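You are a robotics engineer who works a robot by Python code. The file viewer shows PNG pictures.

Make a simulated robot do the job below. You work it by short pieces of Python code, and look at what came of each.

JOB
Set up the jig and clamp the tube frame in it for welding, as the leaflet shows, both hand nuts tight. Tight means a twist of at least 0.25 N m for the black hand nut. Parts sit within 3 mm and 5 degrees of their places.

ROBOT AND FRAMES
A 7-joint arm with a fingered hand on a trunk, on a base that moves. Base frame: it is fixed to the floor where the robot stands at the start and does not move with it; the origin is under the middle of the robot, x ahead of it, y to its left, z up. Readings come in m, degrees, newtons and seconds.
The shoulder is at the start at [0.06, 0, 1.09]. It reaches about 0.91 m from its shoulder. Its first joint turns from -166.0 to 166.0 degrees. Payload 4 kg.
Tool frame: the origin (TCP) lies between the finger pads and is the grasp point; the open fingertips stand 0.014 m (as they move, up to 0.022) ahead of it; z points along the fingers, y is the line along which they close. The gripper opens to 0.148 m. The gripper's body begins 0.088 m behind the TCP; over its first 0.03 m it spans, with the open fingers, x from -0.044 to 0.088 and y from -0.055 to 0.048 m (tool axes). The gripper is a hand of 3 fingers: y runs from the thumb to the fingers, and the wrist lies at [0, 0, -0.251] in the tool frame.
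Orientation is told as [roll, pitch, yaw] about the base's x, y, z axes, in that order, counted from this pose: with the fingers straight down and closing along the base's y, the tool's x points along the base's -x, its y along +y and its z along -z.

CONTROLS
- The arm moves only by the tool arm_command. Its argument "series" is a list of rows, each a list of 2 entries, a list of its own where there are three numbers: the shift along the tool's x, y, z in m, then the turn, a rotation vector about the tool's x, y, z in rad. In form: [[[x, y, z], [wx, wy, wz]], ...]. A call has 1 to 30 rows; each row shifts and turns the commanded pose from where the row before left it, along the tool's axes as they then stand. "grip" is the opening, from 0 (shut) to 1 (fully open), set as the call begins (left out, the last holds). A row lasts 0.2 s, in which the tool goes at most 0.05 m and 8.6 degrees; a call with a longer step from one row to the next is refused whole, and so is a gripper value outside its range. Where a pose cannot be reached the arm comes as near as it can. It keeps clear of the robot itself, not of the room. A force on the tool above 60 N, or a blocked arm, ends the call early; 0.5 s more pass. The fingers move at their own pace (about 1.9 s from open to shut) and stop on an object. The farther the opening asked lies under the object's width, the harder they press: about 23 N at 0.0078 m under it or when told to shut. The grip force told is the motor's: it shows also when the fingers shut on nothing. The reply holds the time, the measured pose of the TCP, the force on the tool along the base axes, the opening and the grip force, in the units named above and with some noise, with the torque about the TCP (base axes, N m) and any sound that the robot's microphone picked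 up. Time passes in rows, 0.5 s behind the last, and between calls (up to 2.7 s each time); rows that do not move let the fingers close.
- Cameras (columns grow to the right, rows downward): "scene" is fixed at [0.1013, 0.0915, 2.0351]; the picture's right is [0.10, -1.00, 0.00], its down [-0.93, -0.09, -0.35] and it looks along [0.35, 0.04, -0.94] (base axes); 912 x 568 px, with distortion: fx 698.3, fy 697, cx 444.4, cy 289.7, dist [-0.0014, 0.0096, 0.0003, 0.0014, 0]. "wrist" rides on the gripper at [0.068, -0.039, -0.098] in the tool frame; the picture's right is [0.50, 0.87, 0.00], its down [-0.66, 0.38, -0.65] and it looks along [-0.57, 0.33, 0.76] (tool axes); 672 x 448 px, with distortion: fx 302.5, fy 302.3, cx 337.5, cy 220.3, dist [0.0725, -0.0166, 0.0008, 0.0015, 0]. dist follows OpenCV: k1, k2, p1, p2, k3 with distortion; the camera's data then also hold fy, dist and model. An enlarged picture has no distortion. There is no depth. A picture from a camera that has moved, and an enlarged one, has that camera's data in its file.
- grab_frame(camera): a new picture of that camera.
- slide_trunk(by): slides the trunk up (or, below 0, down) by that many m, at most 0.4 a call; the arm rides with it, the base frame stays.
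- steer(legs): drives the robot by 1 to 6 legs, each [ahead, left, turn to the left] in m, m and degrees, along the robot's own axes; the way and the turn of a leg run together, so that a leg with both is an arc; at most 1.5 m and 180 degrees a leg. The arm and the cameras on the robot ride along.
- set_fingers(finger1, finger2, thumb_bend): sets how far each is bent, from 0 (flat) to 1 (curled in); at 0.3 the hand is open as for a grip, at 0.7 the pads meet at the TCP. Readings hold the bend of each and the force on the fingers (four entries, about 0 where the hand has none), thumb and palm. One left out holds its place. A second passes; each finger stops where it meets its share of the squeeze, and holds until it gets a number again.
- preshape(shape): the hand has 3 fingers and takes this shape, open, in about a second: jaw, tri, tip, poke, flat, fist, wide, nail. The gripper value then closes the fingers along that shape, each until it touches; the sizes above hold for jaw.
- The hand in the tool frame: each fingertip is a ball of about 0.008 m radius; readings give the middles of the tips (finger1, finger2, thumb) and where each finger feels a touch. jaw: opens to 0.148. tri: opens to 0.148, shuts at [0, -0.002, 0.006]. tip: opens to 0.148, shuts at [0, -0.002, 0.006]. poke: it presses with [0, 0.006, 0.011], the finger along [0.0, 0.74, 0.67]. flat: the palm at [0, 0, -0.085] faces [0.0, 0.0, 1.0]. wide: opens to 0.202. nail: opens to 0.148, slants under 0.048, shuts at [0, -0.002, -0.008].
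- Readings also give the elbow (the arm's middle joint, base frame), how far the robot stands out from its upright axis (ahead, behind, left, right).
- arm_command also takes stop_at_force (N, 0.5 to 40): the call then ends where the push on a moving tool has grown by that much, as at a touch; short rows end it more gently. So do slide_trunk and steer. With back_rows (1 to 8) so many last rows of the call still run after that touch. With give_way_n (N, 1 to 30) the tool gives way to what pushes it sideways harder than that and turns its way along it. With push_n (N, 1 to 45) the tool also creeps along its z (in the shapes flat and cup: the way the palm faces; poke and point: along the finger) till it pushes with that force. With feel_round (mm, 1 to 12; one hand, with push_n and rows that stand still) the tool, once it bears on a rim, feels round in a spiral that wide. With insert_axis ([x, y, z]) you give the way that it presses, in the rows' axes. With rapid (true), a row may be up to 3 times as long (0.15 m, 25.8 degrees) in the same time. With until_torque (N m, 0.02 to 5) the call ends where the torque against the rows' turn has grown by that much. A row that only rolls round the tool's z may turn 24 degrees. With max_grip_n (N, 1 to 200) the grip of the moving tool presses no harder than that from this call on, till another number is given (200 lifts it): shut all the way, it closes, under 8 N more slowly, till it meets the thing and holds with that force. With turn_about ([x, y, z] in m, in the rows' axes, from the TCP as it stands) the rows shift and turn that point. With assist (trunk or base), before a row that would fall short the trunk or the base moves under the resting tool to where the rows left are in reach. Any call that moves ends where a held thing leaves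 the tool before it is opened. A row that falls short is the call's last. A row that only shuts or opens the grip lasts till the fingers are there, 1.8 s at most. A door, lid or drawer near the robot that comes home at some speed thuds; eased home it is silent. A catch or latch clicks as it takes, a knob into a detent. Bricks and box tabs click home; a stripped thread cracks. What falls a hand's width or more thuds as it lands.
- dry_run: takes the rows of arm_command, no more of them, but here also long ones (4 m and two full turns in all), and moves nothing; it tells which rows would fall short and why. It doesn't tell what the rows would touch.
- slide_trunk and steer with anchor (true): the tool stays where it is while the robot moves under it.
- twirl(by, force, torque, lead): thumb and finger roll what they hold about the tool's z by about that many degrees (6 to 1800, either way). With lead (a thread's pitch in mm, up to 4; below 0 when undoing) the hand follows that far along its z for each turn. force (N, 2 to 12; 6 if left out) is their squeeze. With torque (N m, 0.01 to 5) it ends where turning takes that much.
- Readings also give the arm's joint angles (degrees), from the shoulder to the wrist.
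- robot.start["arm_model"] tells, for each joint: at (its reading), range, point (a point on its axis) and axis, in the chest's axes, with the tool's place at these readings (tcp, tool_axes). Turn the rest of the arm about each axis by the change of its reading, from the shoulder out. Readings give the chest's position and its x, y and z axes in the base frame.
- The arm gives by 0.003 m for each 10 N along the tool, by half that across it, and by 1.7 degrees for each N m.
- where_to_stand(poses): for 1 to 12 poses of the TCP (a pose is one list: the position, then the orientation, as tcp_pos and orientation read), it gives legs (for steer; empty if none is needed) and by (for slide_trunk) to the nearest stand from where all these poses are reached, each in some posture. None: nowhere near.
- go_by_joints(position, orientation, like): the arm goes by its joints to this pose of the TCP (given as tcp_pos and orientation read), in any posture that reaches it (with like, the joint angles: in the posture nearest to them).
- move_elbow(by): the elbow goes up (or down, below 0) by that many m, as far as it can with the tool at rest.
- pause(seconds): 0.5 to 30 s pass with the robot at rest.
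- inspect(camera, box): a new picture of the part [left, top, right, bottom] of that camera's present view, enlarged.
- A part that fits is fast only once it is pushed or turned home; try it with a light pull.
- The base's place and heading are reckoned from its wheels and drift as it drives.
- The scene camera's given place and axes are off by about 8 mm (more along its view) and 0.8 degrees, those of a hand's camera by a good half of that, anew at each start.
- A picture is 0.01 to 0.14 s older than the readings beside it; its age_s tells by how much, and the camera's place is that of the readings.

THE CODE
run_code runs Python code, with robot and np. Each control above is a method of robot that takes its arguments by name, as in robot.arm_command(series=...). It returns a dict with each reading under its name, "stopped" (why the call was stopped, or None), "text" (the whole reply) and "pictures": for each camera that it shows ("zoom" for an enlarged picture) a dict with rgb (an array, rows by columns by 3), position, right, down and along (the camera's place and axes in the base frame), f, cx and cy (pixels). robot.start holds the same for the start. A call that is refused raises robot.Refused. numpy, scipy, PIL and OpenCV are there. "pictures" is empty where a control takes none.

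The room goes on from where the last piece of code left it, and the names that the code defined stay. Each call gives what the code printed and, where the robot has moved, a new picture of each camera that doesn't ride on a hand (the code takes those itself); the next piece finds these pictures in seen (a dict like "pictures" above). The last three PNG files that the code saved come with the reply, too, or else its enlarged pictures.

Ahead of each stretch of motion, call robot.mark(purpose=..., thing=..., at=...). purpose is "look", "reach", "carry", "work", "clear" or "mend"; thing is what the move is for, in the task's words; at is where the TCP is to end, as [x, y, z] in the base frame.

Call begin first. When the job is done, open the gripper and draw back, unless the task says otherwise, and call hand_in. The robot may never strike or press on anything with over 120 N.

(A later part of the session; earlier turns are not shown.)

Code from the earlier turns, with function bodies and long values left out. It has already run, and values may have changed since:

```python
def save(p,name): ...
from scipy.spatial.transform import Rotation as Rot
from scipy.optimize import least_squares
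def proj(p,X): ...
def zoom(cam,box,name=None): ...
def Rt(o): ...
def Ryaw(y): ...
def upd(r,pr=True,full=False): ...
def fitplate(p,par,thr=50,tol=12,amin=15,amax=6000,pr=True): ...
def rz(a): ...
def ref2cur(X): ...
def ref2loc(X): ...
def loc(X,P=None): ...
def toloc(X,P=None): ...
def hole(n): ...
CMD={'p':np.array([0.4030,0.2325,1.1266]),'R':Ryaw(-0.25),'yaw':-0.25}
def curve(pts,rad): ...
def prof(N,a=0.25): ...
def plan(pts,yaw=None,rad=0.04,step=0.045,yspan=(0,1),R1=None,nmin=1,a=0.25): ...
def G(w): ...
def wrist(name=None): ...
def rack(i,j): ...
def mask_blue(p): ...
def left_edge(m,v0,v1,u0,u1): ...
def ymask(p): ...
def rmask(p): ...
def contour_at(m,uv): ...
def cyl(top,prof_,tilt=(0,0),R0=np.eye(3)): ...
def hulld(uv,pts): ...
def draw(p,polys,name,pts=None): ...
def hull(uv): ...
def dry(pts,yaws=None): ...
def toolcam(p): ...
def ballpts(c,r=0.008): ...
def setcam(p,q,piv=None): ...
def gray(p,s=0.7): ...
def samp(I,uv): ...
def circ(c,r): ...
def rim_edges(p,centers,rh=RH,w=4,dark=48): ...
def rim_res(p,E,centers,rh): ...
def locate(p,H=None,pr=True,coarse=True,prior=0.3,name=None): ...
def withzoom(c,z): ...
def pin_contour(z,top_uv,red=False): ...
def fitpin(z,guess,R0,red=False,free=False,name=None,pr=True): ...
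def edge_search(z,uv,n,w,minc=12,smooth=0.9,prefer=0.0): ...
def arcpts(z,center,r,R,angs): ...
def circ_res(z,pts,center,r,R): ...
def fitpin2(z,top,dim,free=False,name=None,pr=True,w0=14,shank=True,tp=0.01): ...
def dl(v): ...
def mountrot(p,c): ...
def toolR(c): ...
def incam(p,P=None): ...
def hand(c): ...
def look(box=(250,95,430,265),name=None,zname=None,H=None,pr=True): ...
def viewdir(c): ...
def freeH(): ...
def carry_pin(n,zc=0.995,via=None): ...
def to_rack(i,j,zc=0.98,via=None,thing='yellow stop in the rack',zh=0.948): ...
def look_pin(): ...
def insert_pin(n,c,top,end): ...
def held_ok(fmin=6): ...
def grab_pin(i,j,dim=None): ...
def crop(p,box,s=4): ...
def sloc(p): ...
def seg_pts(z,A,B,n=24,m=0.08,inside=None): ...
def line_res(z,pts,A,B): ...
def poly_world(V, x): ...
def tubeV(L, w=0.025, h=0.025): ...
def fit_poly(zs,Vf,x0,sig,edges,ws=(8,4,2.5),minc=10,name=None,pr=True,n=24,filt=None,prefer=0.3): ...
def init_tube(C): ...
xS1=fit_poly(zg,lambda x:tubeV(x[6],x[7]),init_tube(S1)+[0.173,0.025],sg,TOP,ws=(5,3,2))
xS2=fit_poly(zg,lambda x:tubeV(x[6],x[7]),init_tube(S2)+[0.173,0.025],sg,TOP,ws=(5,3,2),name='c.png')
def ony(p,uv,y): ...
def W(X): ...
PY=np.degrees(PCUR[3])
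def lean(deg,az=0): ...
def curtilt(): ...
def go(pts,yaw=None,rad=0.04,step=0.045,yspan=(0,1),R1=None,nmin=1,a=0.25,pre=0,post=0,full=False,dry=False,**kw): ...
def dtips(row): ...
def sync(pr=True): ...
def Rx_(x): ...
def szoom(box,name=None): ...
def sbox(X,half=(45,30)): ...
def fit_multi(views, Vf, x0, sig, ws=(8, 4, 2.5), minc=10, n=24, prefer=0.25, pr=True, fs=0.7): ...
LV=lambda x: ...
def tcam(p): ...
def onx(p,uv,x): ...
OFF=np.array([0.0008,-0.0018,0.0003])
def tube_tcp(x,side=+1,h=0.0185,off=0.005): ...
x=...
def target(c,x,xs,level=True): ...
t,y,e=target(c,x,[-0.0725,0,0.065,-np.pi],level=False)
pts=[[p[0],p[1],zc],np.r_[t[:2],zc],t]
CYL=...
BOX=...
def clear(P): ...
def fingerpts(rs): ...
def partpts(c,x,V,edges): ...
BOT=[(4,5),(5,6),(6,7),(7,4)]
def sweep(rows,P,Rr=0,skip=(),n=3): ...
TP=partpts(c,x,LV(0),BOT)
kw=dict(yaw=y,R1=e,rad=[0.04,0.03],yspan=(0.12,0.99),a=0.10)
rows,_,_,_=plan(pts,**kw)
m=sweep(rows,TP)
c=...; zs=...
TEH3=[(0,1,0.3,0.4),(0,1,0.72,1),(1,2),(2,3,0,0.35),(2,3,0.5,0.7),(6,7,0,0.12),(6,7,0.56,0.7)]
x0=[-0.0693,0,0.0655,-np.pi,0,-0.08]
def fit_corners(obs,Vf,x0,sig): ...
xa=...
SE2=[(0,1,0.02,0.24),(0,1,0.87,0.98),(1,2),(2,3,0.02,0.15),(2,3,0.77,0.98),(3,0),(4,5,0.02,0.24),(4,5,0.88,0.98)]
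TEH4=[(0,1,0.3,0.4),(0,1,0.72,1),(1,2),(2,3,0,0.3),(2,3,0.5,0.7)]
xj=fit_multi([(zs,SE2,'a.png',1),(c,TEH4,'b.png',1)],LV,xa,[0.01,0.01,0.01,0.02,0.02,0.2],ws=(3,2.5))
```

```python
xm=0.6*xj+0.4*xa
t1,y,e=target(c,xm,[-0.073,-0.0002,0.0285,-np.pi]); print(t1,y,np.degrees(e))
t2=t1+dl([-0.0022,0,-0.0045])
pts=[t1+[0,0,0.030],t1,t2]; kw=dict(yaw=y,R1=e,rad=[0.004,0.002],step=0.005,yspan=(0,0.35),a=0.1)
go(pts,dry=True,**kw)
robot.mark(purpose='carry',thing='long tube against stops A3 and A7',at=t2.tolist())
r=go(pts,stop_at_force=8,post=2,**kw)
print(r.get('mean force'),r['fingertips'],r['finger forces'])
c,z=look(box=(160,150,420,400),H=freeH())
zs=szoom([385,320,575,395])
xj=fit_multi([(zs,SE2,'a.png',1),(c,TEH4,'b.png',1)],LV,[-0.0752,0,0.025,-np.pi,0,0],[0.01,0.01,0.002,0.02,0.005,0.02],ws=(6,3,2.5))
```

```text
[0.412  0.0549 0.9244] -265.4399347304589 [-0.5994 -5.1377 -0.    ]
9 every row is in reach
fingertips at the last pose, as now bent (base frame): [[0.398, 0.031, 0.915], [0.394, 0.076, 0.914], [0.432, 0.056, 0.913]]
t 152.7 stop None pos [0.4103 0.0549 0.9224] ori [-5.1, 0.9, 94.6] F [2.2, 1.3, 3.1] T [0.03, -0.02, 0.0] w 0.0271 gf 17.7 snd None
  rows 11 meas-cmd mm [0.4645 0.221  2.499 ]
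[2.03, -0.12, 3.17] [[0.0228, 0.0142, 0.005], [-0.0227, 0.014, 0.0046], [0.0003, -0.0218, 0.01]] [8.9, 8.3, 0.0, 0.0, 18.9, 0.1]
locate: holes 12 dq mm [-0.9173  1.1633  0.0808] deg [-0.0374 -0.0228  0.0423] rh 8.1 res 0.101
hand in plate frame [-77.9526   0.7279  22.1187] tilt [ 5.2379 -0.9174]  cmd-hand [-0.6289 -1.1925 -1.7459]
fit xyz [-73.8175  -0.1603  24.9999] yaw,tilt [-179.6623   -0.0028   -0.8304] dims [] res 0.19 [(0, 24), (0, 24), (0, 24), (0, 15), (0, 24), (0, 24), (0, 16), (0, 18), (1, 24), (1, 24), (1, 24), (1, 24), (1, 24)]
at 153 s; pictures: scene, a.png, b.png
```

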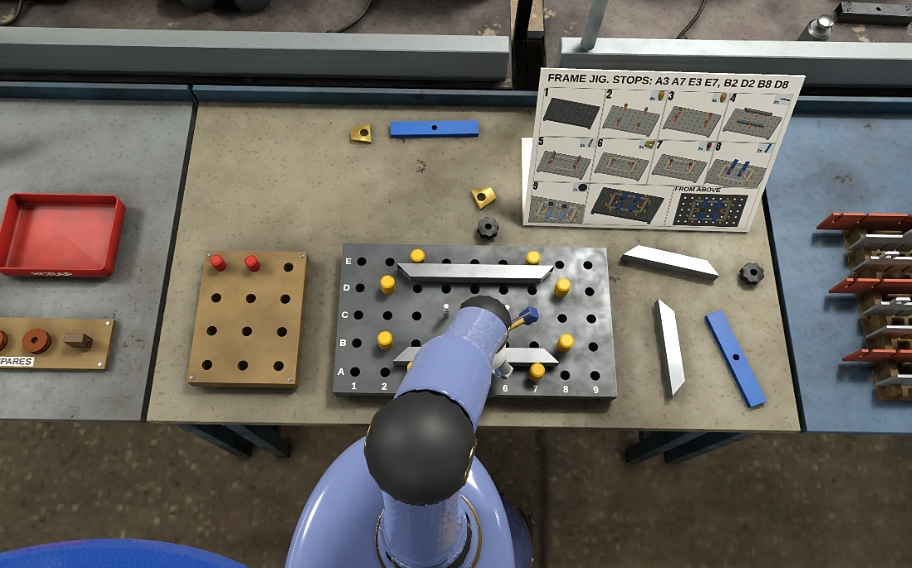

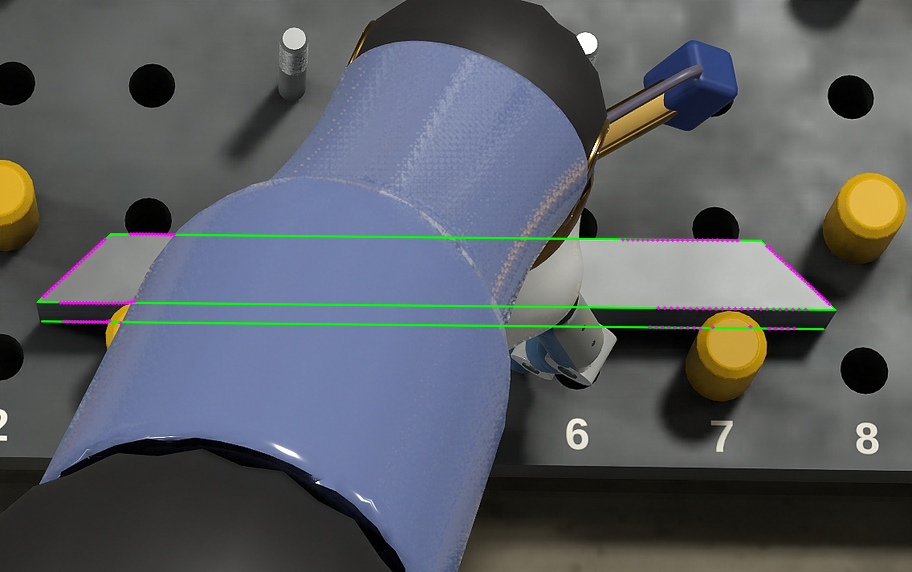

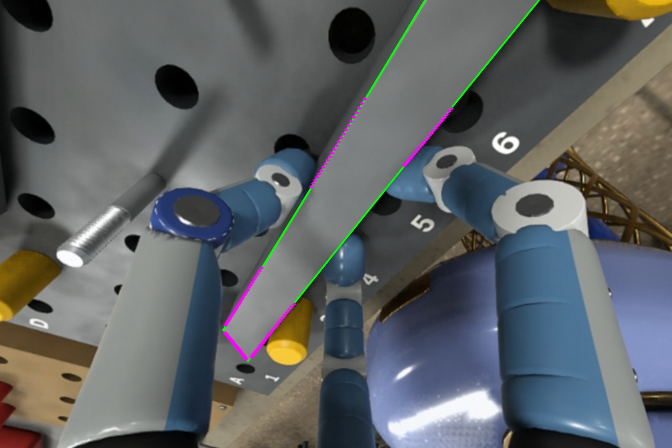

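```python
t=CMD['p']+dl([-0.0026,0,0.0014])
robot.mark(purpose='carry',thing='long tube against stops A3 and A7',at=t.tolist())
r=go([t],yaw=CMD['yaw']-0.3,nmin=3,post=1,stop_at_force=8); print(r.get('mean force'))
c,z=look(box=(160,150,420,400),H=freeH())
zs=szoom([385,320,575,395])
SE2=[(0,1,0.02,0.1),(0,1,0.89,0.98),(1,2),(2,3,0.02,0.17),(2,3,0.92,0.98),(3,0)]
xj=fit_multi([(zs,SE2,'a.png',1),(c,TEH4,None,1)],LV,[-0.0752,0,0.025,-np.pi,0,0],[0.01,0.01,0.002,0.02,0.005,0.02],ws=(6,3,2.5))
if abs(xj[1])<0.0006 and xj[0]<-0.0745:
    robot.mark(purpose='clear',thing='long tube at stops A3 and A7',at=CMD['p'].tolist())
    r=upd(robot.set_fingers(finger1=0.52,finger2=0.52)); print(r['fingertips'],r['finger forces'],r['bend'])
    zs=szoom([385,320,575,395])
    xA=fit_multi([(zs,SE2,'a.png',1)],LV,[-0.0752,0,0.025,-np.pi,0,0],[0.01,0.01,1e-6,0.02,1e-6,1e-6],ws=(6,3,2.5))
```

```text
t 153.7 stop None pos [0.4072 0.0542 0.9228] ori [-5.2, 0.9, 94.1] F [3.0, 0.4, -1.8] T [0.0, -0.02, 0.01] w 0.0271 gf 17.5 snd None
  rows 4 meas-cmd mm [-0.0443 -0.2648  1.499 ]
None
locate: holes 11 dq mm [-0.052   1.9867 -1.1089] deg [-0.0928 -0.1761 -0.0321] rh 8.09 res 0.109
hand in plate frame [-80.4474   0.8348  22.3722] tilt [ 5.3268 -0.963 ]  cmd-hand [-0.725  -1.3077 -0.5994]
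fit xyz [-75.9019  -0.1293  24.9679] yaw,tilt [-179.9613    0.0049   -0.7253] dims [] res 0.19 [(0, 24), (0, 24), (0, 24), (0, 17), (0, 24), (0, 24), (1, 24), (1, 24), (1, 24), (1, 24), (1, 24)]
t 154.6 stop None pos [0.4079 0.0552 0.9218] ori [-5.2, 0.9, 94.1] F [1.8, -0.9, 1.1] T [0.02, -0.07, 0.0] w 0.0432 gf 0.9 snd None
[[0.0356, 0.0207, 0.0055], [-0.0369, 0.0224, 0.0041], [0.0002, -0.0249, 0.0109]] [0.1, 0.1, 0.1, 0.1, 2.2, 0.1] [0.52, 0.52, 0.66]
fit xyz [-75.9471  -0.1125  25.    ] yaw,tilt [-179.9474    0.        0.    ] dims [] res 0.12 [(0, 24), (0, 24), (0, 24), (0, 17), (0, 24), (0, 24)]
at 155 s; pictures: scene, a.png
```

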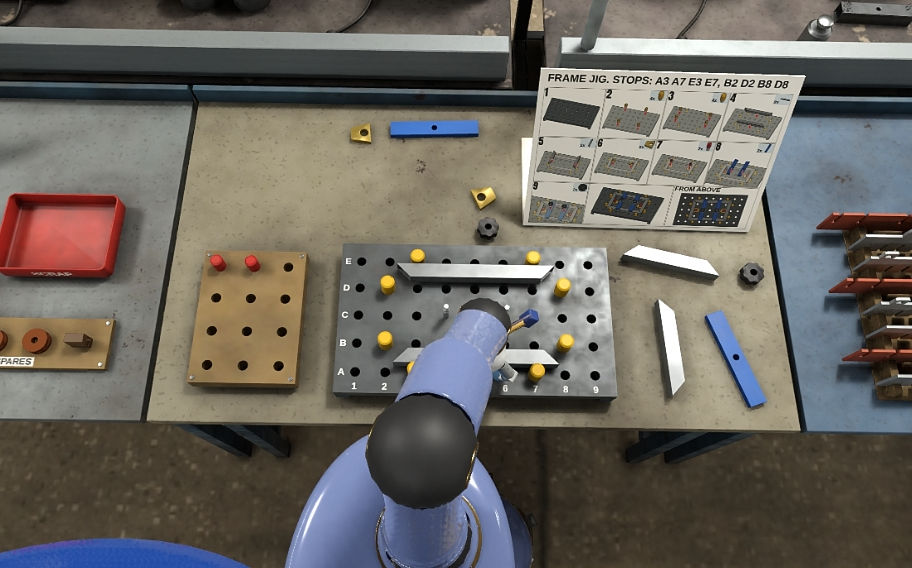

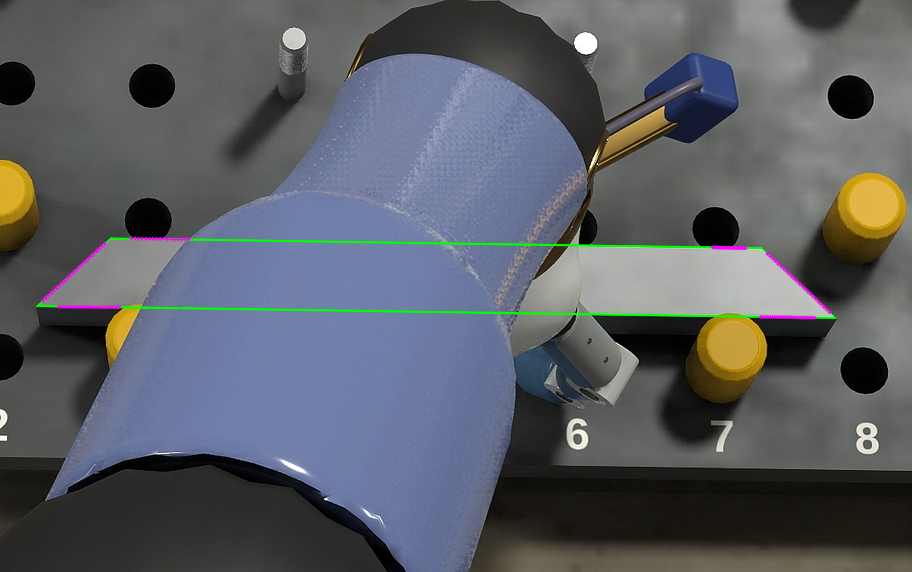

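```python
BOX['tubeA']=(-0.0885,-0.0635,-0.137,0.137,0.025)
r=upd(robot.set_fingers(thumb_bend=0.52)); print(r['fingertips'],r['finger forces'])
SV=lambda x:tubeV(0.1724,0.0243)
gS2,yw=tube_tcp(xS2,side=-1,off=0.002); yw=yw+PY-360; print(gS2,yw)
p=CMD['p']
pts=[[p[0],p[1],0.975],np.r_[W(gS2)[:2],0.975],W(gS2+[0,0,0.036])]; kw=dict(yaw=yw,R1=np.zeros(3),rad=[0.03,0.05],yspan=(0.1,0.95))
rows,_,_,_=plan(pts,**kw); m=sweep(rows[2:] if False else rows,*fingerpts([42,42,42]),skip=('plate','tubeA'))
robot.mark(purpose='reach',thing='near short tube',at=W(gS2).tolist())
if m>0.005:
    r=go(pts,grip=G(0.068),post=1,**kw); print(r['fingertips'])
    c,z=look(H=freeH())
    TES=[(0,1,0.05,0.95),(3,0),(2,3,0.05,0.95),(4,5,0.05,0.95)]
    x=fit_poly(c,SV,xS2[:6],[0.01,0.01,0.002,0.01,0.002,0.002],TES,ws=(7,4,2.5),name='a.png',n=40,prefer=0.2)
```

```text
t 155.6 stop None pos [0.4074 0.0551 0.9217] ori [-5.1, 0.9, 94.2] F [0.2, -0.1, 1.1] T [-0.01, 0.03, 0.02] w 0.0567 gf 0.0 snd None
[[0.0354, 0.0193, 0.006], [-0.0359, 0.0221, 0.0057], [-0.0001, -0.0426, 0.0062]] [0.1, 0.0, 0.0, 0.1, 0.0, 0.0]
[-0.0418 -0.3413 -0.0195] -172.8368283455233
clearance [('cyl9', (0.0246, 5)), ('cyl1', (0.0252, 7)), ('cyl6', (0.0293, 7))]
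t 159.9 stop None pos [ 0.4755 -0.2839  0.9165] ori [-0.1, -0.2, -172.8] F [-0.8, 0.5, -0.2] T [-0.02, 0.02, 0.03] w 0.068 gf 0.1 snd None
  rows 19 meas-cmd mm [ 0.0728 -0.0648  0.1719]
[[0.0366, 0.021, 0.0055], [-0.0359, 0.0221, 0.0057], [-0.0001, -0.0426, 0.0062]]
locate failed too many indices for array: array is 1-dimensional, but 2 were indexed
hand in plate frame [ -40.3416 -343.7845   17.1463] tilt [0.0031 0.03  ]  cmd-hand [-0.9037  0.5358 -0.3463]
fit xyz [ -39.3946 -341.4087  -12.0035] yaw,tilt [92.2272  0.0026  1.2526] dims [] res 0.12 [(0, 1, 39), (3, 0, 32), (2, 3, 40), (4, 5, 39)]
at 160 s; pictures: scene, a.png
```

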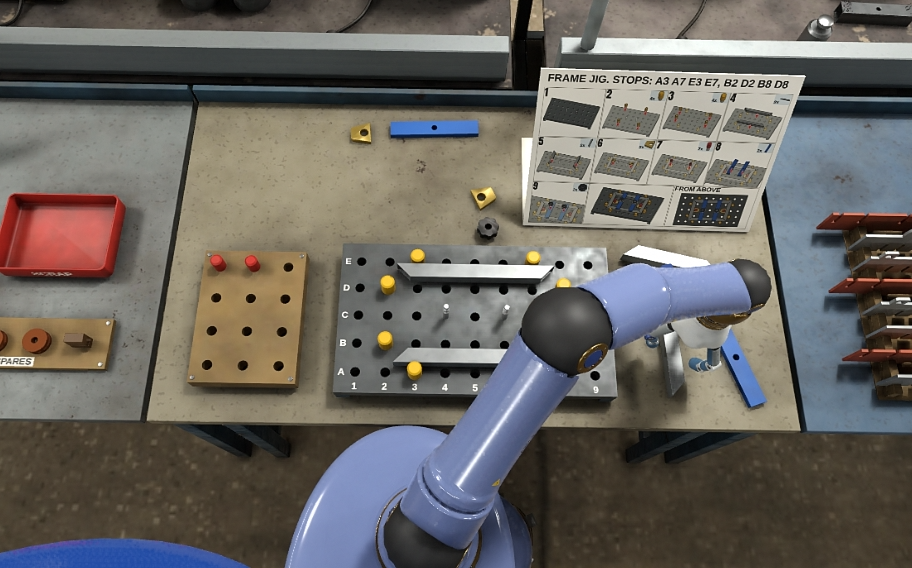

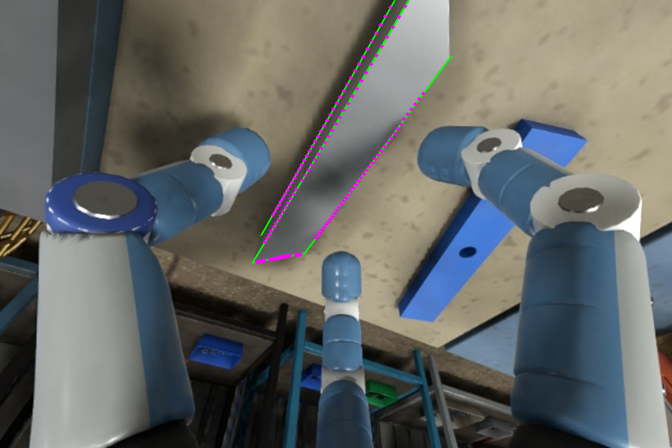

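```python
x=fit_poly(c,SV,x,[0.01,0.01,0.002,0.01,0.002,0.002],TES+[(1,2,0.3,1)],ws=(4,2.5),n=40,prefer=0.2)
g,_=tube_tcp(x,side=-1,off=0.002); d=g-hand(c); print(d)
t=CMD['p']+dl(d)
robot.mark(purpose='reach',thing='near short tube',at=t.tolist())
r=go([t+[0,0,0.02],t],rad=0.008,step=0.014)
r=upd(robot.set_fingers(finger1=0.585,finger2=0.585,thumb_bend=0.70)); print(r['fingertips'],r['finger forces'],r['bend'])
w=wrist(); c=incam(w); print(hand(c))
TSH=[(0,1,0.03,0.25),(0,1,0.42,0.75),(3,0,0.15,1),(2,3,0.0,0.28),(2,3,0.62,0.85),(4,5,0.03,0.25),(4,5,0.55,0.75)]
x=fit_multi([(c,TSH,'a.png',1)],SV,x,[0.005,0.01,0.002,0.02,0.01,0.02],ws=(8,4,2.5))
```

```text
fit xyz [ -40.3276 -341.6122  -12.689 ] yaw,tilt [92.2313 -0.0204  1.2517] dims [] res 0.12 [(0, 1, 39), (3, 0, 32), (2, 3, 39), (4, 5, 39), (1, 2, 30)]
[ 0.0001  0.0002 -0.0363]
t 161.1 stop None pos [ 0.4752 -0.2851  0.8819] ori [-0.1, -0.2, -172.8] F [-1.1, -0.2, -0.4] T [-0.03, -0.02, -0.02] w 0.068 gf 0.0 snd None
  rows 4 meas-cmd mm [-0.3045 -1.4456  1.9072]
t 162.4 stop None pos [ 0.4752 -0.2849  0.8819] ori [-0.1, -0.2, -172.8] F [0.2, 0.7, 0.4] T [-0.02, 0.07, -0.04] w 0.0291 gf 14.2 snd None
[[0.026, 0.0199, 0.0056], [-0.0258, 0.0195, 0.0067], [-0.0002, -0.0168, 0.0089]] [6.8, 6.8, 0.0, 0.1, 14.1, 0.0] [0.57, 0.57, 0.69]
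[-0.0406 -0.3431 -0.018 ]
fit xyz [ -39.9999 -344.4446  -13.0811] yaw,tilt [92.5339  0.202   0.9365] dims [] res 0.11 [(0, 23), (0, 22), (0, 24), (0, 24), (0, 24), (0, 24), (0, 24)]
at 162 s; pictures: scene, a.png
```

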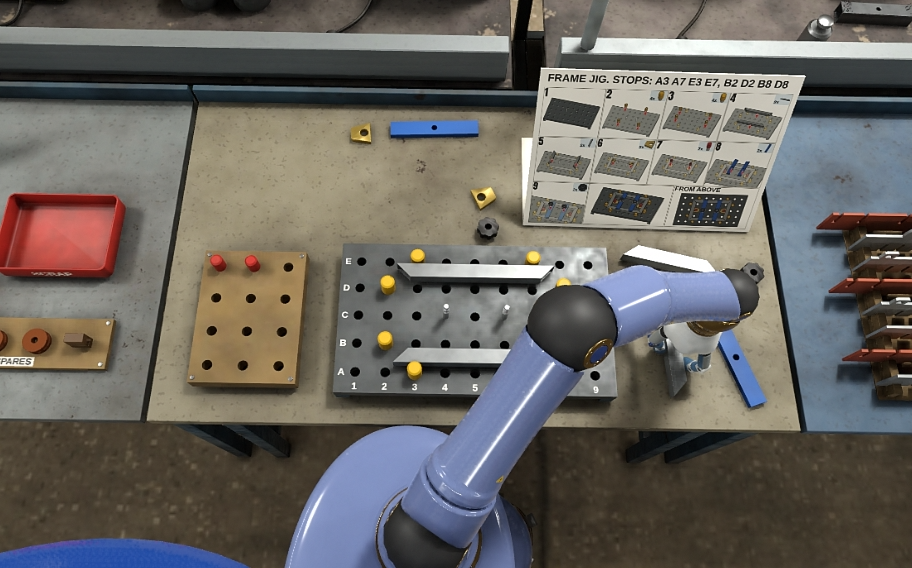

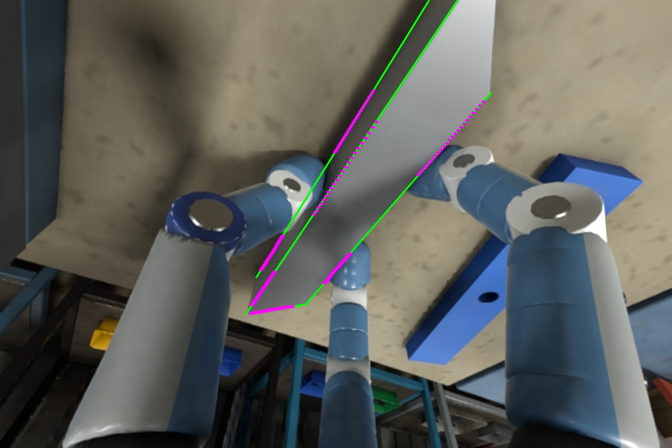

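```python
t,y,e=target(c,x,[0,0.1235,0.063,np.pi/2],level=False); print(t,y,np.degrees(e))
p=CMD['p']; zc=0.988
pts=[[p[0],p[1],zc],np.r_[t[:2],zc],t]; kw=dict(yaw=y,R1=e,rad=[0.06,0.03],yspan=(0.15,0.85),step=0.04,a=0.25)
rows,_,_,_=plan(pts,**kw); print(len(rows)); m=sweep(rows,partpts(c,x,SV(0),BOT)); sweep(rows,*fingerpts([33,33,18]))
robot.mark(purpose='carry',thing='short tube to stops B2 and D2',at=(t-[0,0,0.038]).tolist())
assert m>0.004
T_in=(toolR(c).T@(x[:3]-hand(c)),toolR(c).T@Rx_(x))
r=go(pts,post=1,**kw); print(r['fingertips'],r['finger forces'])
c,z=look(box=(160,150,420,400),H=freeH(),name='b.png'); zs=szoom([335,245,485,375],'a.png')
def predict(c,T):
    R=toolR(c)@T[1]; yw=np.arctan2(R[1,0],R[0,0]); e=Rot.from_matrix(rz(yw).T@R).as_rotvec(); return np.r_[hand(c)+toolR(c)@T[0],yw,e[:2]]
print(predict(c,T_in))
```

```text
[0.4769 0.186  0.9561] -175.37069000728394 [-0.  0. -0.]
19
clearance [('cyl5', (0.0039, 18)), ('cyl4', (0.0043, 18)), ('tubeE', (0.0107, 18))]
clearance [('cyl8', (0.0196, 13)), ('cyl9', (0.0206, 12)), ('cyl4', (0.0276, 18))]
Traceback (most recent call last):
  File "code63", line 7, in <module>
    assert m>0.004
           ^^^^^^^
AssertionError
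at 162 s; pictures: none, as the robot has not moved
```

```python
t=t+[0,0,0.002]; pts=[[p[0],p[1],zc],np.r_[t[:2],zc],t]
T_in=(toolR(c).T@(x[:3]-hand(c)),toolR(c).T@Rx_(x))
def predict(c,T):
    R=toolR(c)@T[1]; yw=np.arctan2(R[1,0],R[0,0]); e=Rot.from_matrix(rz(yw).T@R).as_rotvec(); return np.r_[hand(c)+toolR(c)@T[0],yw,e[:2]]
r=go(pts,post=1,**kw); print(r['fingertips'],r['finger forces'])
c,z=look(box=(160,150,420,400),H=freeH(),name='b.png'); zs=szoom([335,245,485,375],'a.png')
print(predict(c,T_in))
```

```text
t 166.6 stop None pos [0.4773 0.1861 0.9593] ori [0.0, 0.0, -175.4] F [0.1, 0.3, -1.6] T [0.01, 0.02, 0.0] w 0.0284 gf 22.3 snd None
  rows 20 meas-cmd mm [0.4276 0.0745 1.2261]
[[0.0252, 0.0179, 0.0073], [-0.0258, 0.0179, 0.006], [-0.0002, -0.0168, 0.0089]] [11.3, 11.0, 0.0, 0.0, 22.2, 0.0]
locate: holes 14 dq mm [-1.7964  1.4805 -1.9933] deg [-0.0307  0.0524  0.0127] rh 8.04 res 0.082
hand in plate frame [ -0.9132 126.8805  59.2074] tilt [-0.1015 -0.0115]  cmd-hand [ 0.0238 -1.9168 -0.6617]
[-0.0003  0.1255  0.0642  1.5727  0.0047  0.0177]
at 167 s; pictures: scene, b.png, a.png
```

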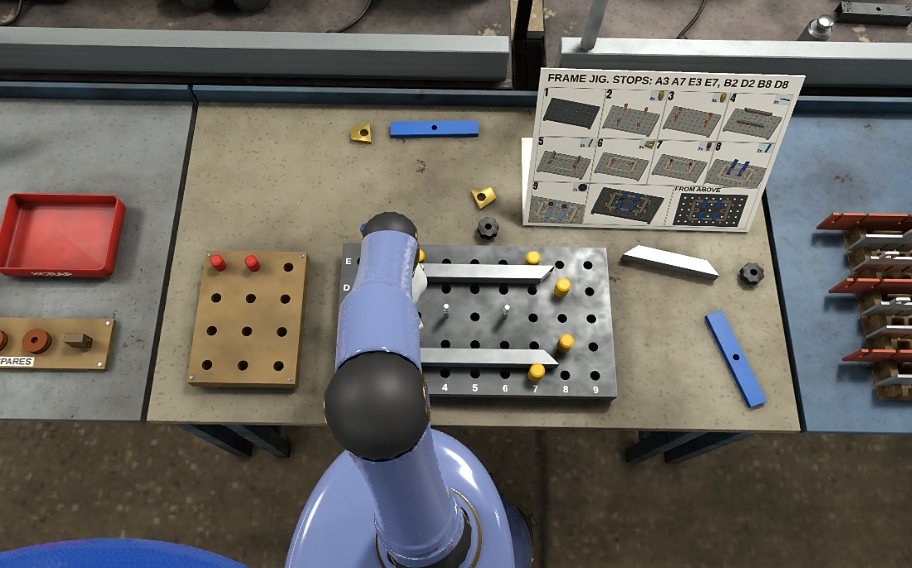

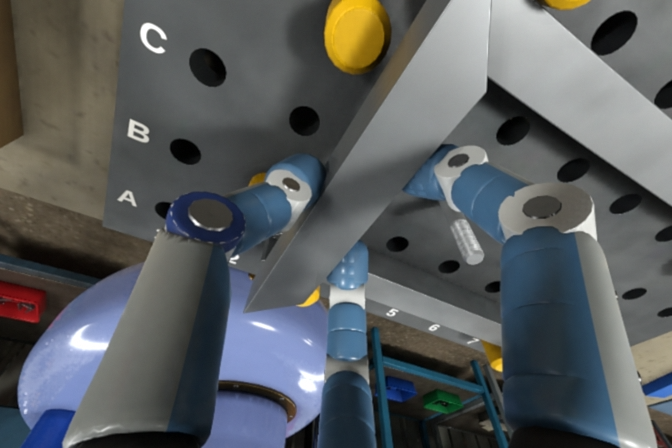

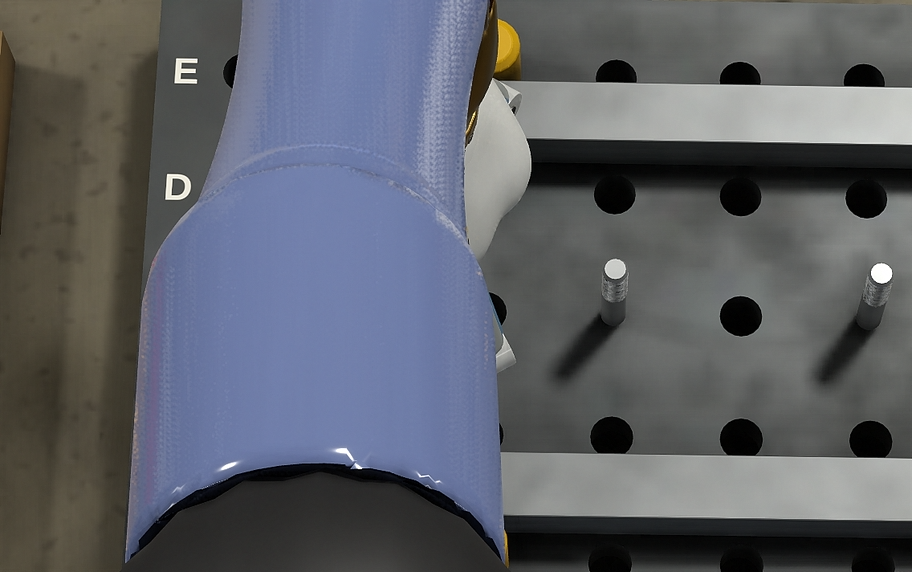

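```python
za=withzoom(c,zoom('wrist',[320,0,520,170])); zb=withzoom(c,zoom('wrist',[200,200,390,330]))
x0=predict(c,T_in); x0[1]+=0.0008
EA=[(0,1,0.62,0.93),(1,2,0.3,0.97),(2,3,0.02,0.25)]; EB=[(0,1,0.02,0.22),(3,0,0.2,0.97),(2,3,0.65,0.85)]
xj=fit_multi([(za,EA,'a.png',1),(zb,EB,'b.png',1)],SV,x0,[0.005,0.005,0.003,0.02,0.02,0.02],ws=(4,2,1.2),minc=6)
xk=fit_multi([(za,EA,None,1),(zb,EB,None,1)],lambda x:tubeV(x[6],x[7]),np.r_[xj,0.1724,0.0243],[0.005,0.005,0.0003,0.02,0.02,0.02,0.002,0.002],ws=(2,1.2),minc=6)
```

```text
fit xyz [ -0.9908 126.5757  63.7656] yaw,tilt [90.2498  0.4994  1.8828] dims [] res 0.13 [(0, 24), (0, 24), (0, 22), (1, 24), (1, 24), (1, 23)]
fit xyz [ -1.0528 126.5873  63.7674] yaw,tilt [90.2649  0.4601  2.2225] dims [172.4496  24.231 ] res 0.08 [(0, 24), (0, 24), (0, 22), (1, 24), (1, 24), (1, 23)]
at 167 s; pictures: a.png, b.png
```

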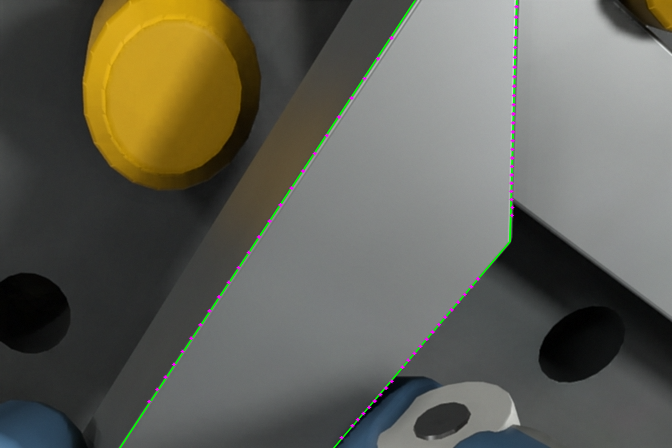

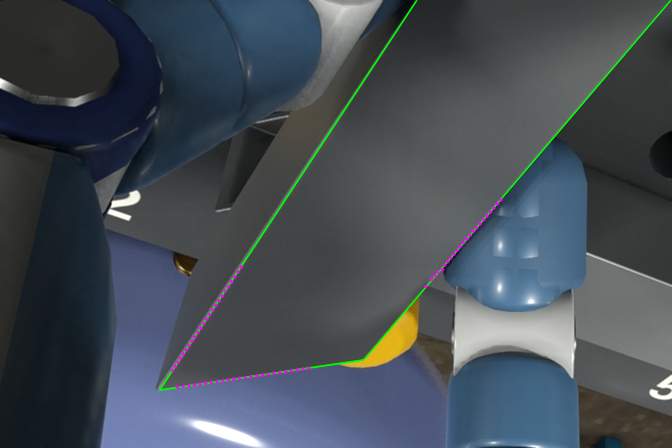

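```python
t1,y,e=target(c,xj,[-0.0003,0.1246,0.0275,np.pi/2]); print(t1,y,np.degrees(e))
T_in=(toolR(c).T@(xj[:3]-hand(c)),toolR(c).T@Rx_(xj))
t2=t1+dl([0,0.0009,-0.0032])
pts=[t1+[0,0,0.031],t1,t2]; kw=dict(yaw=y,R1=e,rad=[0.003,0.002],step=0.004,yspan=(0,0.2),a=0.1)
robot.mark(purpose='carry',thing='short tube against stops B2 and D2',at=t2.tolist())
r=go(pts,stop_at_force=5,post=2,**kw)
print(r.get('mean force'),r['fingertips'],r['finger forces'])
c,z=look(box=(160,150,420,400),H=freeH(),name='c.png')
za=withzoom(c,zoom('wrist',[320,0,520,170])); zb=withzoom(c,zoom('wrist',[200,200,390,330]))
save(za,'a.png'); save(zb,'b.png'); print(predict(c,T_in))
xj=fit_multi([(za,EA,None,1),(zb,EB,None,1)],SV,predict(c,T_in),[0.005,0.005,0.003,0.02,0.02,0.02],ws=(2,1.2),minc=6)
```

```text
[0.4778 0.1843 0.9218] -175.62051522058684 [ 1.9175 -0.3426  0.    ]
t 169.9 stop stopped in row 13: the force on the tool changed by as much as was asked; the commanded pose now lies on the row's line, as far along as the tool got pos [0.4779 0.1856 0.9211] ori [-1.9, 0.4, -175.6] F [-1.0, -0.1, -0.9] T [-0.01, -0.01, -0.04] w 0.0284 gf 22.6 snd None
  rows 13 meas-cmd mm [0.222  0.4375 2.4784]
[0.17, -0.55, 2.59] [[0.0261, 0.0197, 0.0065], [-0.0258, 0.0179, 0.006], [-0.0002, -0.0168, 0.0089]] [11.8, 11.2, 0.0, 0.0, 22.7, 0.1]
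locate: holes 10 dq mm [-0.3037  1.4894 -1.5127] deg [ 0.0929 -0.0315  0.0144] rh 8.06 res 0.095
hand in plate frame [ -0.2903 125.8856  21.2234] tilt [0.4464 2.0255]  cmd-hand [ 0.1267 -1.8396 -2.1299]
[-0.0004  0.1254  0.0258  1.5698 -0.0008 -0.0027]
fit xyz [ -0.5613 125.7246  27.1585] yaw,tilt [89.8243 -0.6743 -1.9665] dims [] res 0.28 [(0, 23), (0, 24), (0, 24), (1, 20), (1, 24), (1, 24)]
at 170 s; pictures: scene, c.png, a.png, b.png
```

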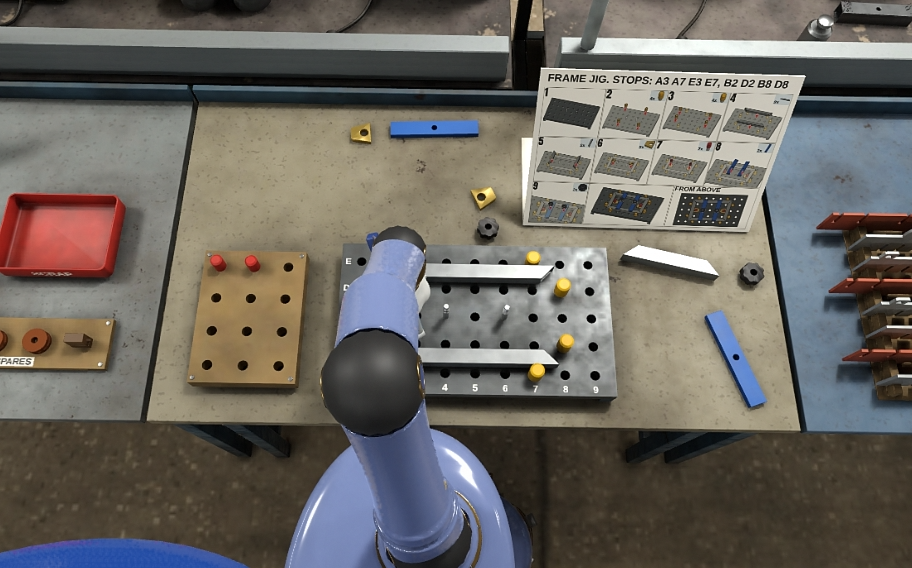

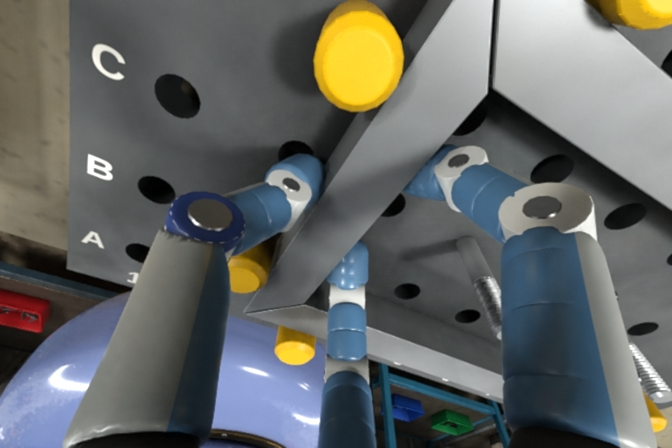

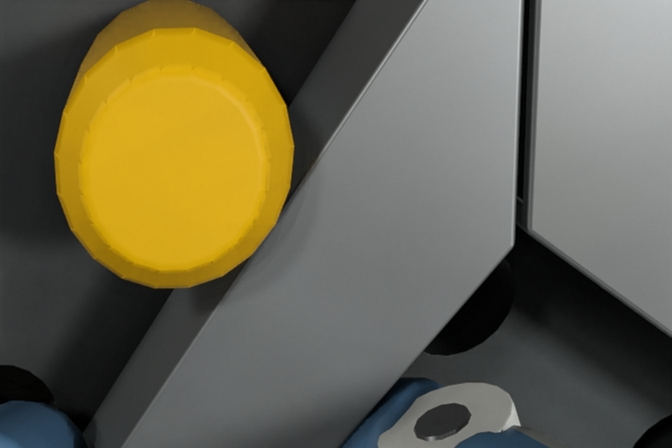

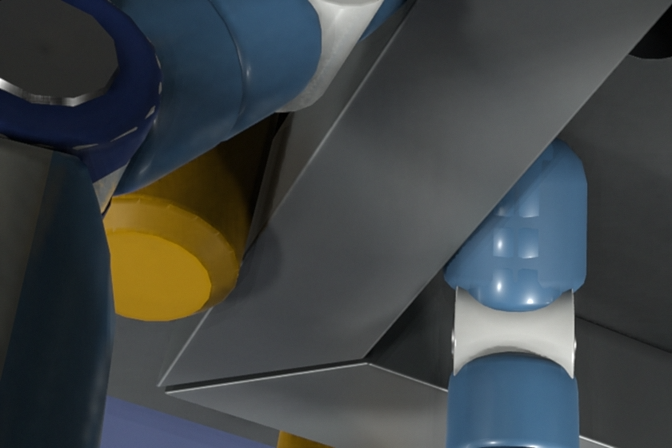

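```python
sync()
robot.mark(purpose='clear',thing='short tube at stops B2 and D2',at=CMD['p'].tolist())
r=upd(robot.set_fingers(thumb_bend=0.52)); print(r['fingertips'],r['finger forces'])
r=upd(robot.set_fingers(finger1=0.52,finger2=0.52)); print(r['fingertips'],r['finger forces'])
BOX['tubeL']=(-0.087,0.087,0.113,0.138,0.025)
gS1,yw=tube_tcp(xS1,side=-1,off=0.002); yw=yw+PY-360; print(gS1,yw)
OFF=np.array([0.0003,-0.0012,-0.0003])
p=CMD['p']; zc=0.982
pts=[[p[0],p[1],zc],np.r_[W(gS1)[:2],zc],W(gS1+[0,0,0.036])]; kw=dict(yaw=yw,R1=np.zeros(3),rad=[0.025,0.05],yspan=(0.1,0.95))
rows,_,_,_=plan(pts,**kw); m=sweep(rows,*fingerpts([42,42,42]),skip=('plate','tubeL'))
go(pts+[W(gS1)],dry=True,**dict(kw,rad=[0.025,0.05,0.01]))
robot.mark(purpose='reach',thing='far short tube',at=W(gS1).tolist())
assert m>0.003
r=go(pts,grip=G(0.068),post=1,**kw); print(r['fingertips'],r['joint angles'],r['trunk travel left (down, up)'])
w=wrist(); c=incam(w); print(hand(c))
x=fit_poly(c,SV,xS1[:6],[0.01,0.01,0.002,0.01,0.002,0.002],TES+[(1,2,0.3,1)],ws=(7,4,2.5),name='a.png',n=40,prefer=0.2)
zs=szoom([365,240,585,390],'b.png')
```

```text
sync: moved belief by [ 0.1797 -0.1279  2.0352] deg [0.0641 0.0547 0.0144] meas-cmd [0.0423 0.5653 0.4432]
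t 171.0 stop None pos [0.4782 0.1809 0.9216] ori [-1.8, 0.4, -175.7] F [1.1, -10.6, 1.3] T [-0.11, -0.07, 0.04] w 0.0516 gf 5.2 snd None
[[0.0262, 0.013, 0.0075], [-0.0266, 0.0139, 0.0062], [0.0, -0.0478, 0.0061]] [4.8, 5.7, 0.1, 0.0, 0.0, 0.0]
t 172.2 stop None pos [0.4779 0.1863 0.9223] ori [-1.9, 0.4, -175.6] F [-0.8, 0.5, 0.5] T [-0.02, -0.01, 0.0] w 0.059 gf 0.0 snd None
[[0.0365, 0.0207, 0.0062], [-0.0368, 0.0205, 0.0059], [0.0001, -0.0438, 0.0064]] [0.0, 0.1, 0.0, 0.0, 0.0, 0.0]
[ 0.1229 -0.3556 -0.0195] -98.23075360104099
clearance [('cyl9', (0.0131, 6)), ('tubeA', (0.0147, 0)), ('tubeE', (0.0153, 0))]
19 every row is in reach
fingertips at the last pose, as now bent (base frame): [[0.665, -0.25, 0.874], [0.656, -0.323, 0.874], [0.597, -0.277, 0.873]]
t 176.1 stop None pos [ 0.6405 -0.2849  0.9168] ori [0.2, 0.1, -98.5] F [-0.3, -0.1, 0.2] T [-0.02, 0.03, 0.0] w 0.067 gf 0.2 snd None
  rows 19 meas-cmd mm [ 0.2328 -0.9523  1.0719]
[[0.0368, 0.0195, 0.0063], [-0.0361, 0.0208, 0.0064], [-0.0001, -0.0417, 0.006]] [32.4, 65.2, -13.7, 37.6, 12.9, 78.1, -32.6] [-0.525, 0.065]
[ 0.1226 -0.3575  0.0167]
fit xyz [ 122.8671 -358.215   -14.8022] yaw,tilt [166.7738   0.8956   2.1505] dims [] res 0.11 [(0, 1, 40), (3, 0, 40), (2, 3, 40), (4, 5, 38), (1, 2, 33)]
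at 176 s; pictures: scene, a.png, b.png
```

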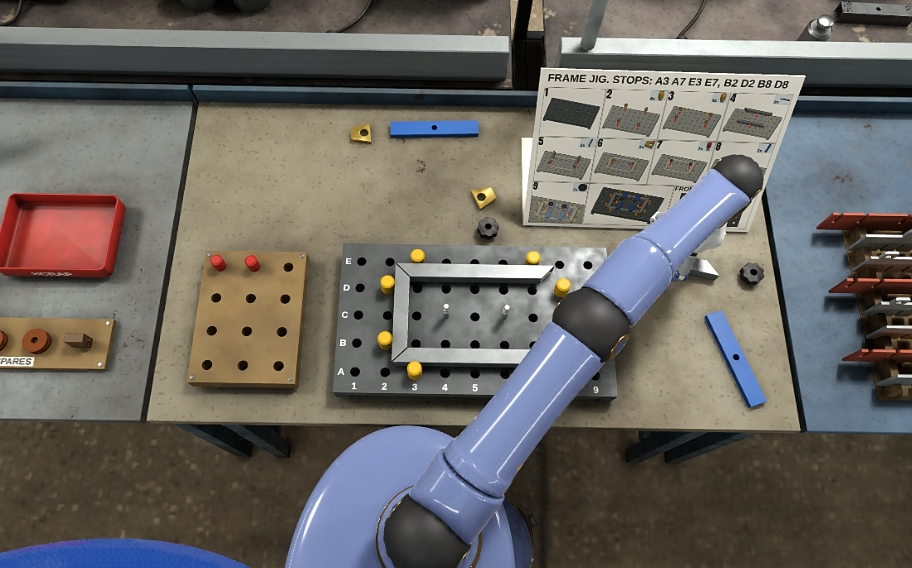

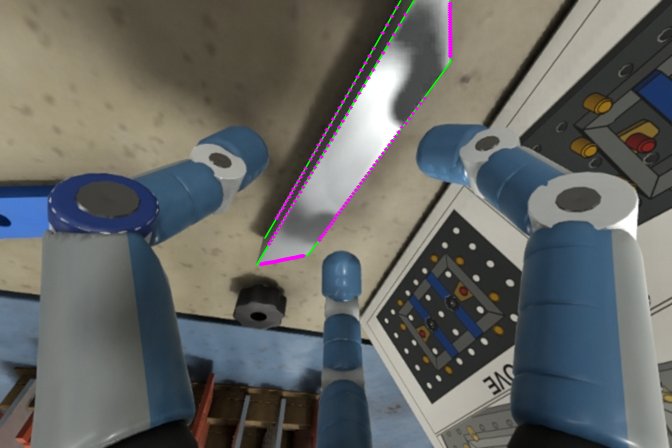

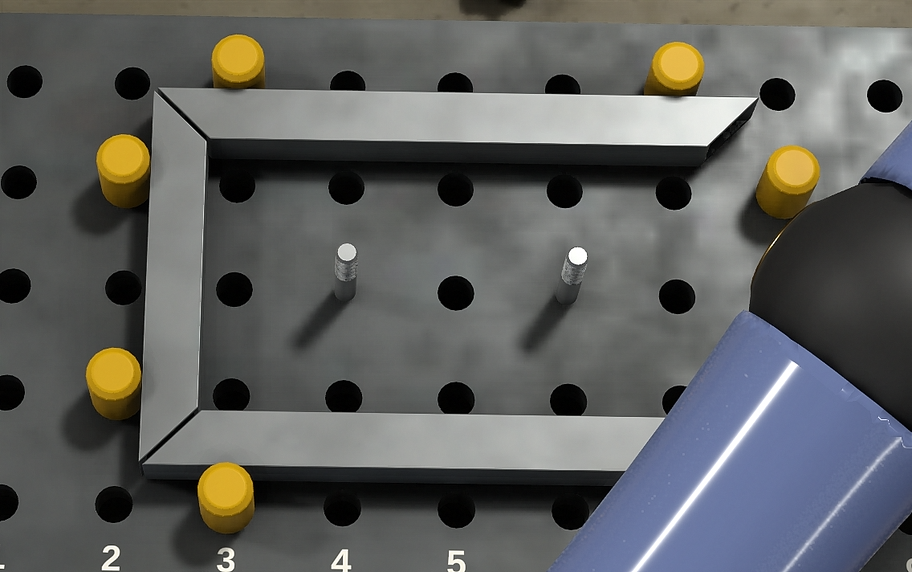

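```python
xL=fit_multi([(zs,[(0,1,0.05,0.15),(0,1,0.35,0.65),(1,2),(2,3),(3,0)],None,1)],SV,[0,0.1257,0.025,np.pi/2,0,0],[0.01,0.01,1e-6,0.02,1e-6,1e-6],ws=(3,2))
x[2]=-0.0140; x[0]=0.1224; x[1]=-0.3575
g,_=tube_tcp(x,side=-1,off=0.001); d=g-hand(c); print(d)
t=CMD['p']+dl(d)
robot.mark(purpose='reach',thing='far short tube',at=t.tolist())
r=go([t+[0,0,0.02],t],rad=0.008,step=0.014)
r=upd(robot.set_fingers(finger1=0.585,finger2=0.585,thumb_bend=0.70)); print(r['fingertips'],r['finger forces'],r['bend'])
assert held_ok(3)
w=wrist(); c=incam(w); print(hand(c))
x=fit_multi([(c,TSH+[(1,2,0.3,0.97)],'a.png',1)],SV,x,[0.005,0.01,0.001,0.02,0.005,0.01],ws=(8,4,2.5))
T_in=(toolR(c).T@(x[:3]-hand(c)),toolR(c).T@Rx_(x))
t,y,e=target(c,x,[0,-0.1245,0.065,1.5*np.pi],level=False); print(t,y,np.degrees(e))
p=CMD['p']; zc=0.972
pts=[np.r_[(p+dl([-0.012,0.012,0]))[:2],zc],np.r_[t[:2],zc],t]; kw=dict(yaw=y,R1=e,rad=[0.05,0.015],yspan=(0.15,0.97),step=0.04,a=0.25)
rows,_,_,_=plan(pts,**kw); print(len(rows)); m=sweep(rows,partpts(c,x,SV(0),BOT)); sweep(rows,*fingerpts([33,33,18]))
go(pts,dry=True,**kw)
```

```text
fit xyz [ -0.7686 125.7171  25.    ] yaw,tilt [89.647 -0.    -0.   ] dims [] res 0.37 [(0, 24), (0, 24), (0, 24), (0, 24), (0, 24)]
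[ 0.0008 -0.0002 -0.0372]
t 177.3 stop None pos [ 0.6403 -0.2844  0.8778] ori [0.2, 0.0, -98.0] F [-0.6, -0.5, 0.0] T [0.02, -0.02, 0.0] w 0.067 gf 0.1 snd None
  rows 4 meas-cmd mm [-0.7504 -0.2725 -0.7079]
t 178.6 stop None pos [ 0.64   -0.2847  0.8778] ori [0.2, 0.0, -98.1] F [0.6, -0.8, 0.3] T [-0.04, 0.01, -0.04] w 0.0292 gf 15.1 snd None
[[0.0259, 0.0192, 0.005], [-0.026, 0.0203, 0.006], [0.0005, -0.0153, 0.0087]] [8.0, 7.3, 0.0, 0.1, 15.3, 0.1] [0.57, 0.57, 0.69]
[ 0.1236 -0.3569 -0.0211]
fit xyz [ 126.0088 -358.2693  -14.6558] yaw,tilt [166.8498   0.3944   1.0595] dims [] res 0.13 [(0, 24), (0, 24), (0, 24), (0, 24), (0, 24), (0, 23), (0, 24)]
[ 0.4982 -0.0654  0.9582] 4.919399766891822 [ 0. -0. -0.]
21
clearance [('cyl6', (0.0082, 20)), ('cyl7', (0.0091, 20)), ('tubeA', (0.0143, 20))]
clearance [('cyl7', (0.0253, 16)), ('cyl6', (0.0298, 20)), ('leaflet', (0.0318, 0))]
21 every row is in reach
fingertips at the last pose, as now bent (base frame): [[0.471, -0.048, 0.953], [0.522, -0.043, 0.952], [0.5, -0.081, 0.949]]
at 179 s; pictures: scene, a.png
```

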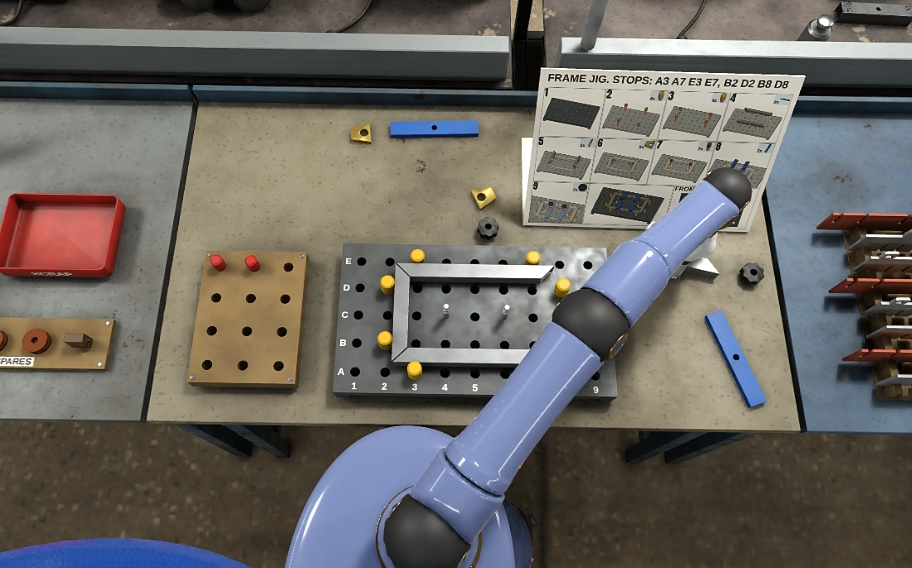

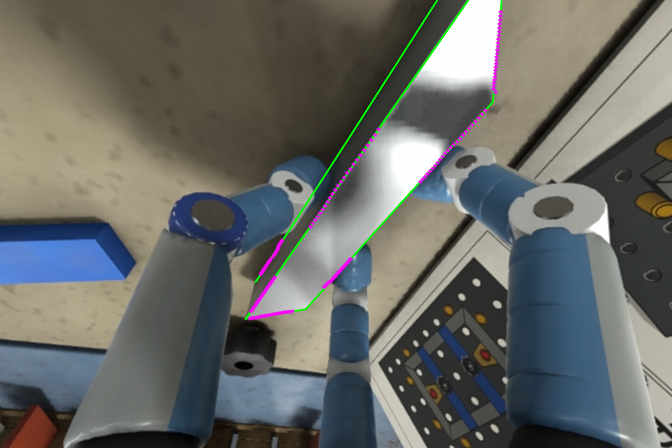

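```python
robot.mark(purpose='carry',thing='short tube to stops B8 and D8',at=(t-[0,0,0.04]).tolist())
r=go(pts,post=1,**kw); print(r['fingertips'],r['finger forces'])
c,z=look(box=(160,150,420,400),H=freeH(),name='c.png')
za=withzoom(c,zoom('wrist',[320,0,520,170])); zb=withzoom(c,zoom('wrist',[200,200,390,330]))
x0=predict(c,T_in); x0[3]%=2*np.pi; print(x0)
xj=fit_multi([(za,EA,'a.png',1),(zb,EB,'b.png',1)],SV,x0,[0.005,0.005,0.003,0.02,0.02,0.02],ws=(5,2,1.2),minc=6)
```

```text
t 183.3 stop None pos [ 0.4986 -0.0656  0.9577] ori [0.3, 0.2, 4.9] F [-0.2, -0.1, -2.3] T [-0.02, 0.0, 0.0] w 0.0287 gf 22.3 snd None
  rows 22 meas-cmd mm [ 0.4427 -0.1762 -0.4636]
[[0.0259, 0.0192, 0.005], [-0.026, 0.0203, 0.006], [0.0, -0.0146, 0.0078]] [11.5, 11.0, 0.0, 0.1, 22.5, 0.0]
locate: holes 13 dq mm [-0.0109  0.3799  0.0249] deg [-0.0419 -0.0027  0.0523] rh 8.01 res 0.08
hand in plate frame [  -1.4478 -126.3535   58.0534] tilt [-0.2853  0.1388]  cmd-hand [ 0.9783 -0.949   0.5822]
[-0.0006 -0.1237  0.0645  4.7092  0.0051  0.0189]
fit xyz [  -0.2121 -123.5169   65.6903] yaw,tilt [270.3804  -1.2984   0.5351] dims [] res 0.23 [(0, 22), (0, 24), (0, 19), (1, 24), (1, 24), (1, 24)]
at 183 s; pictures: scene, c.png, a.png, b.png
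```

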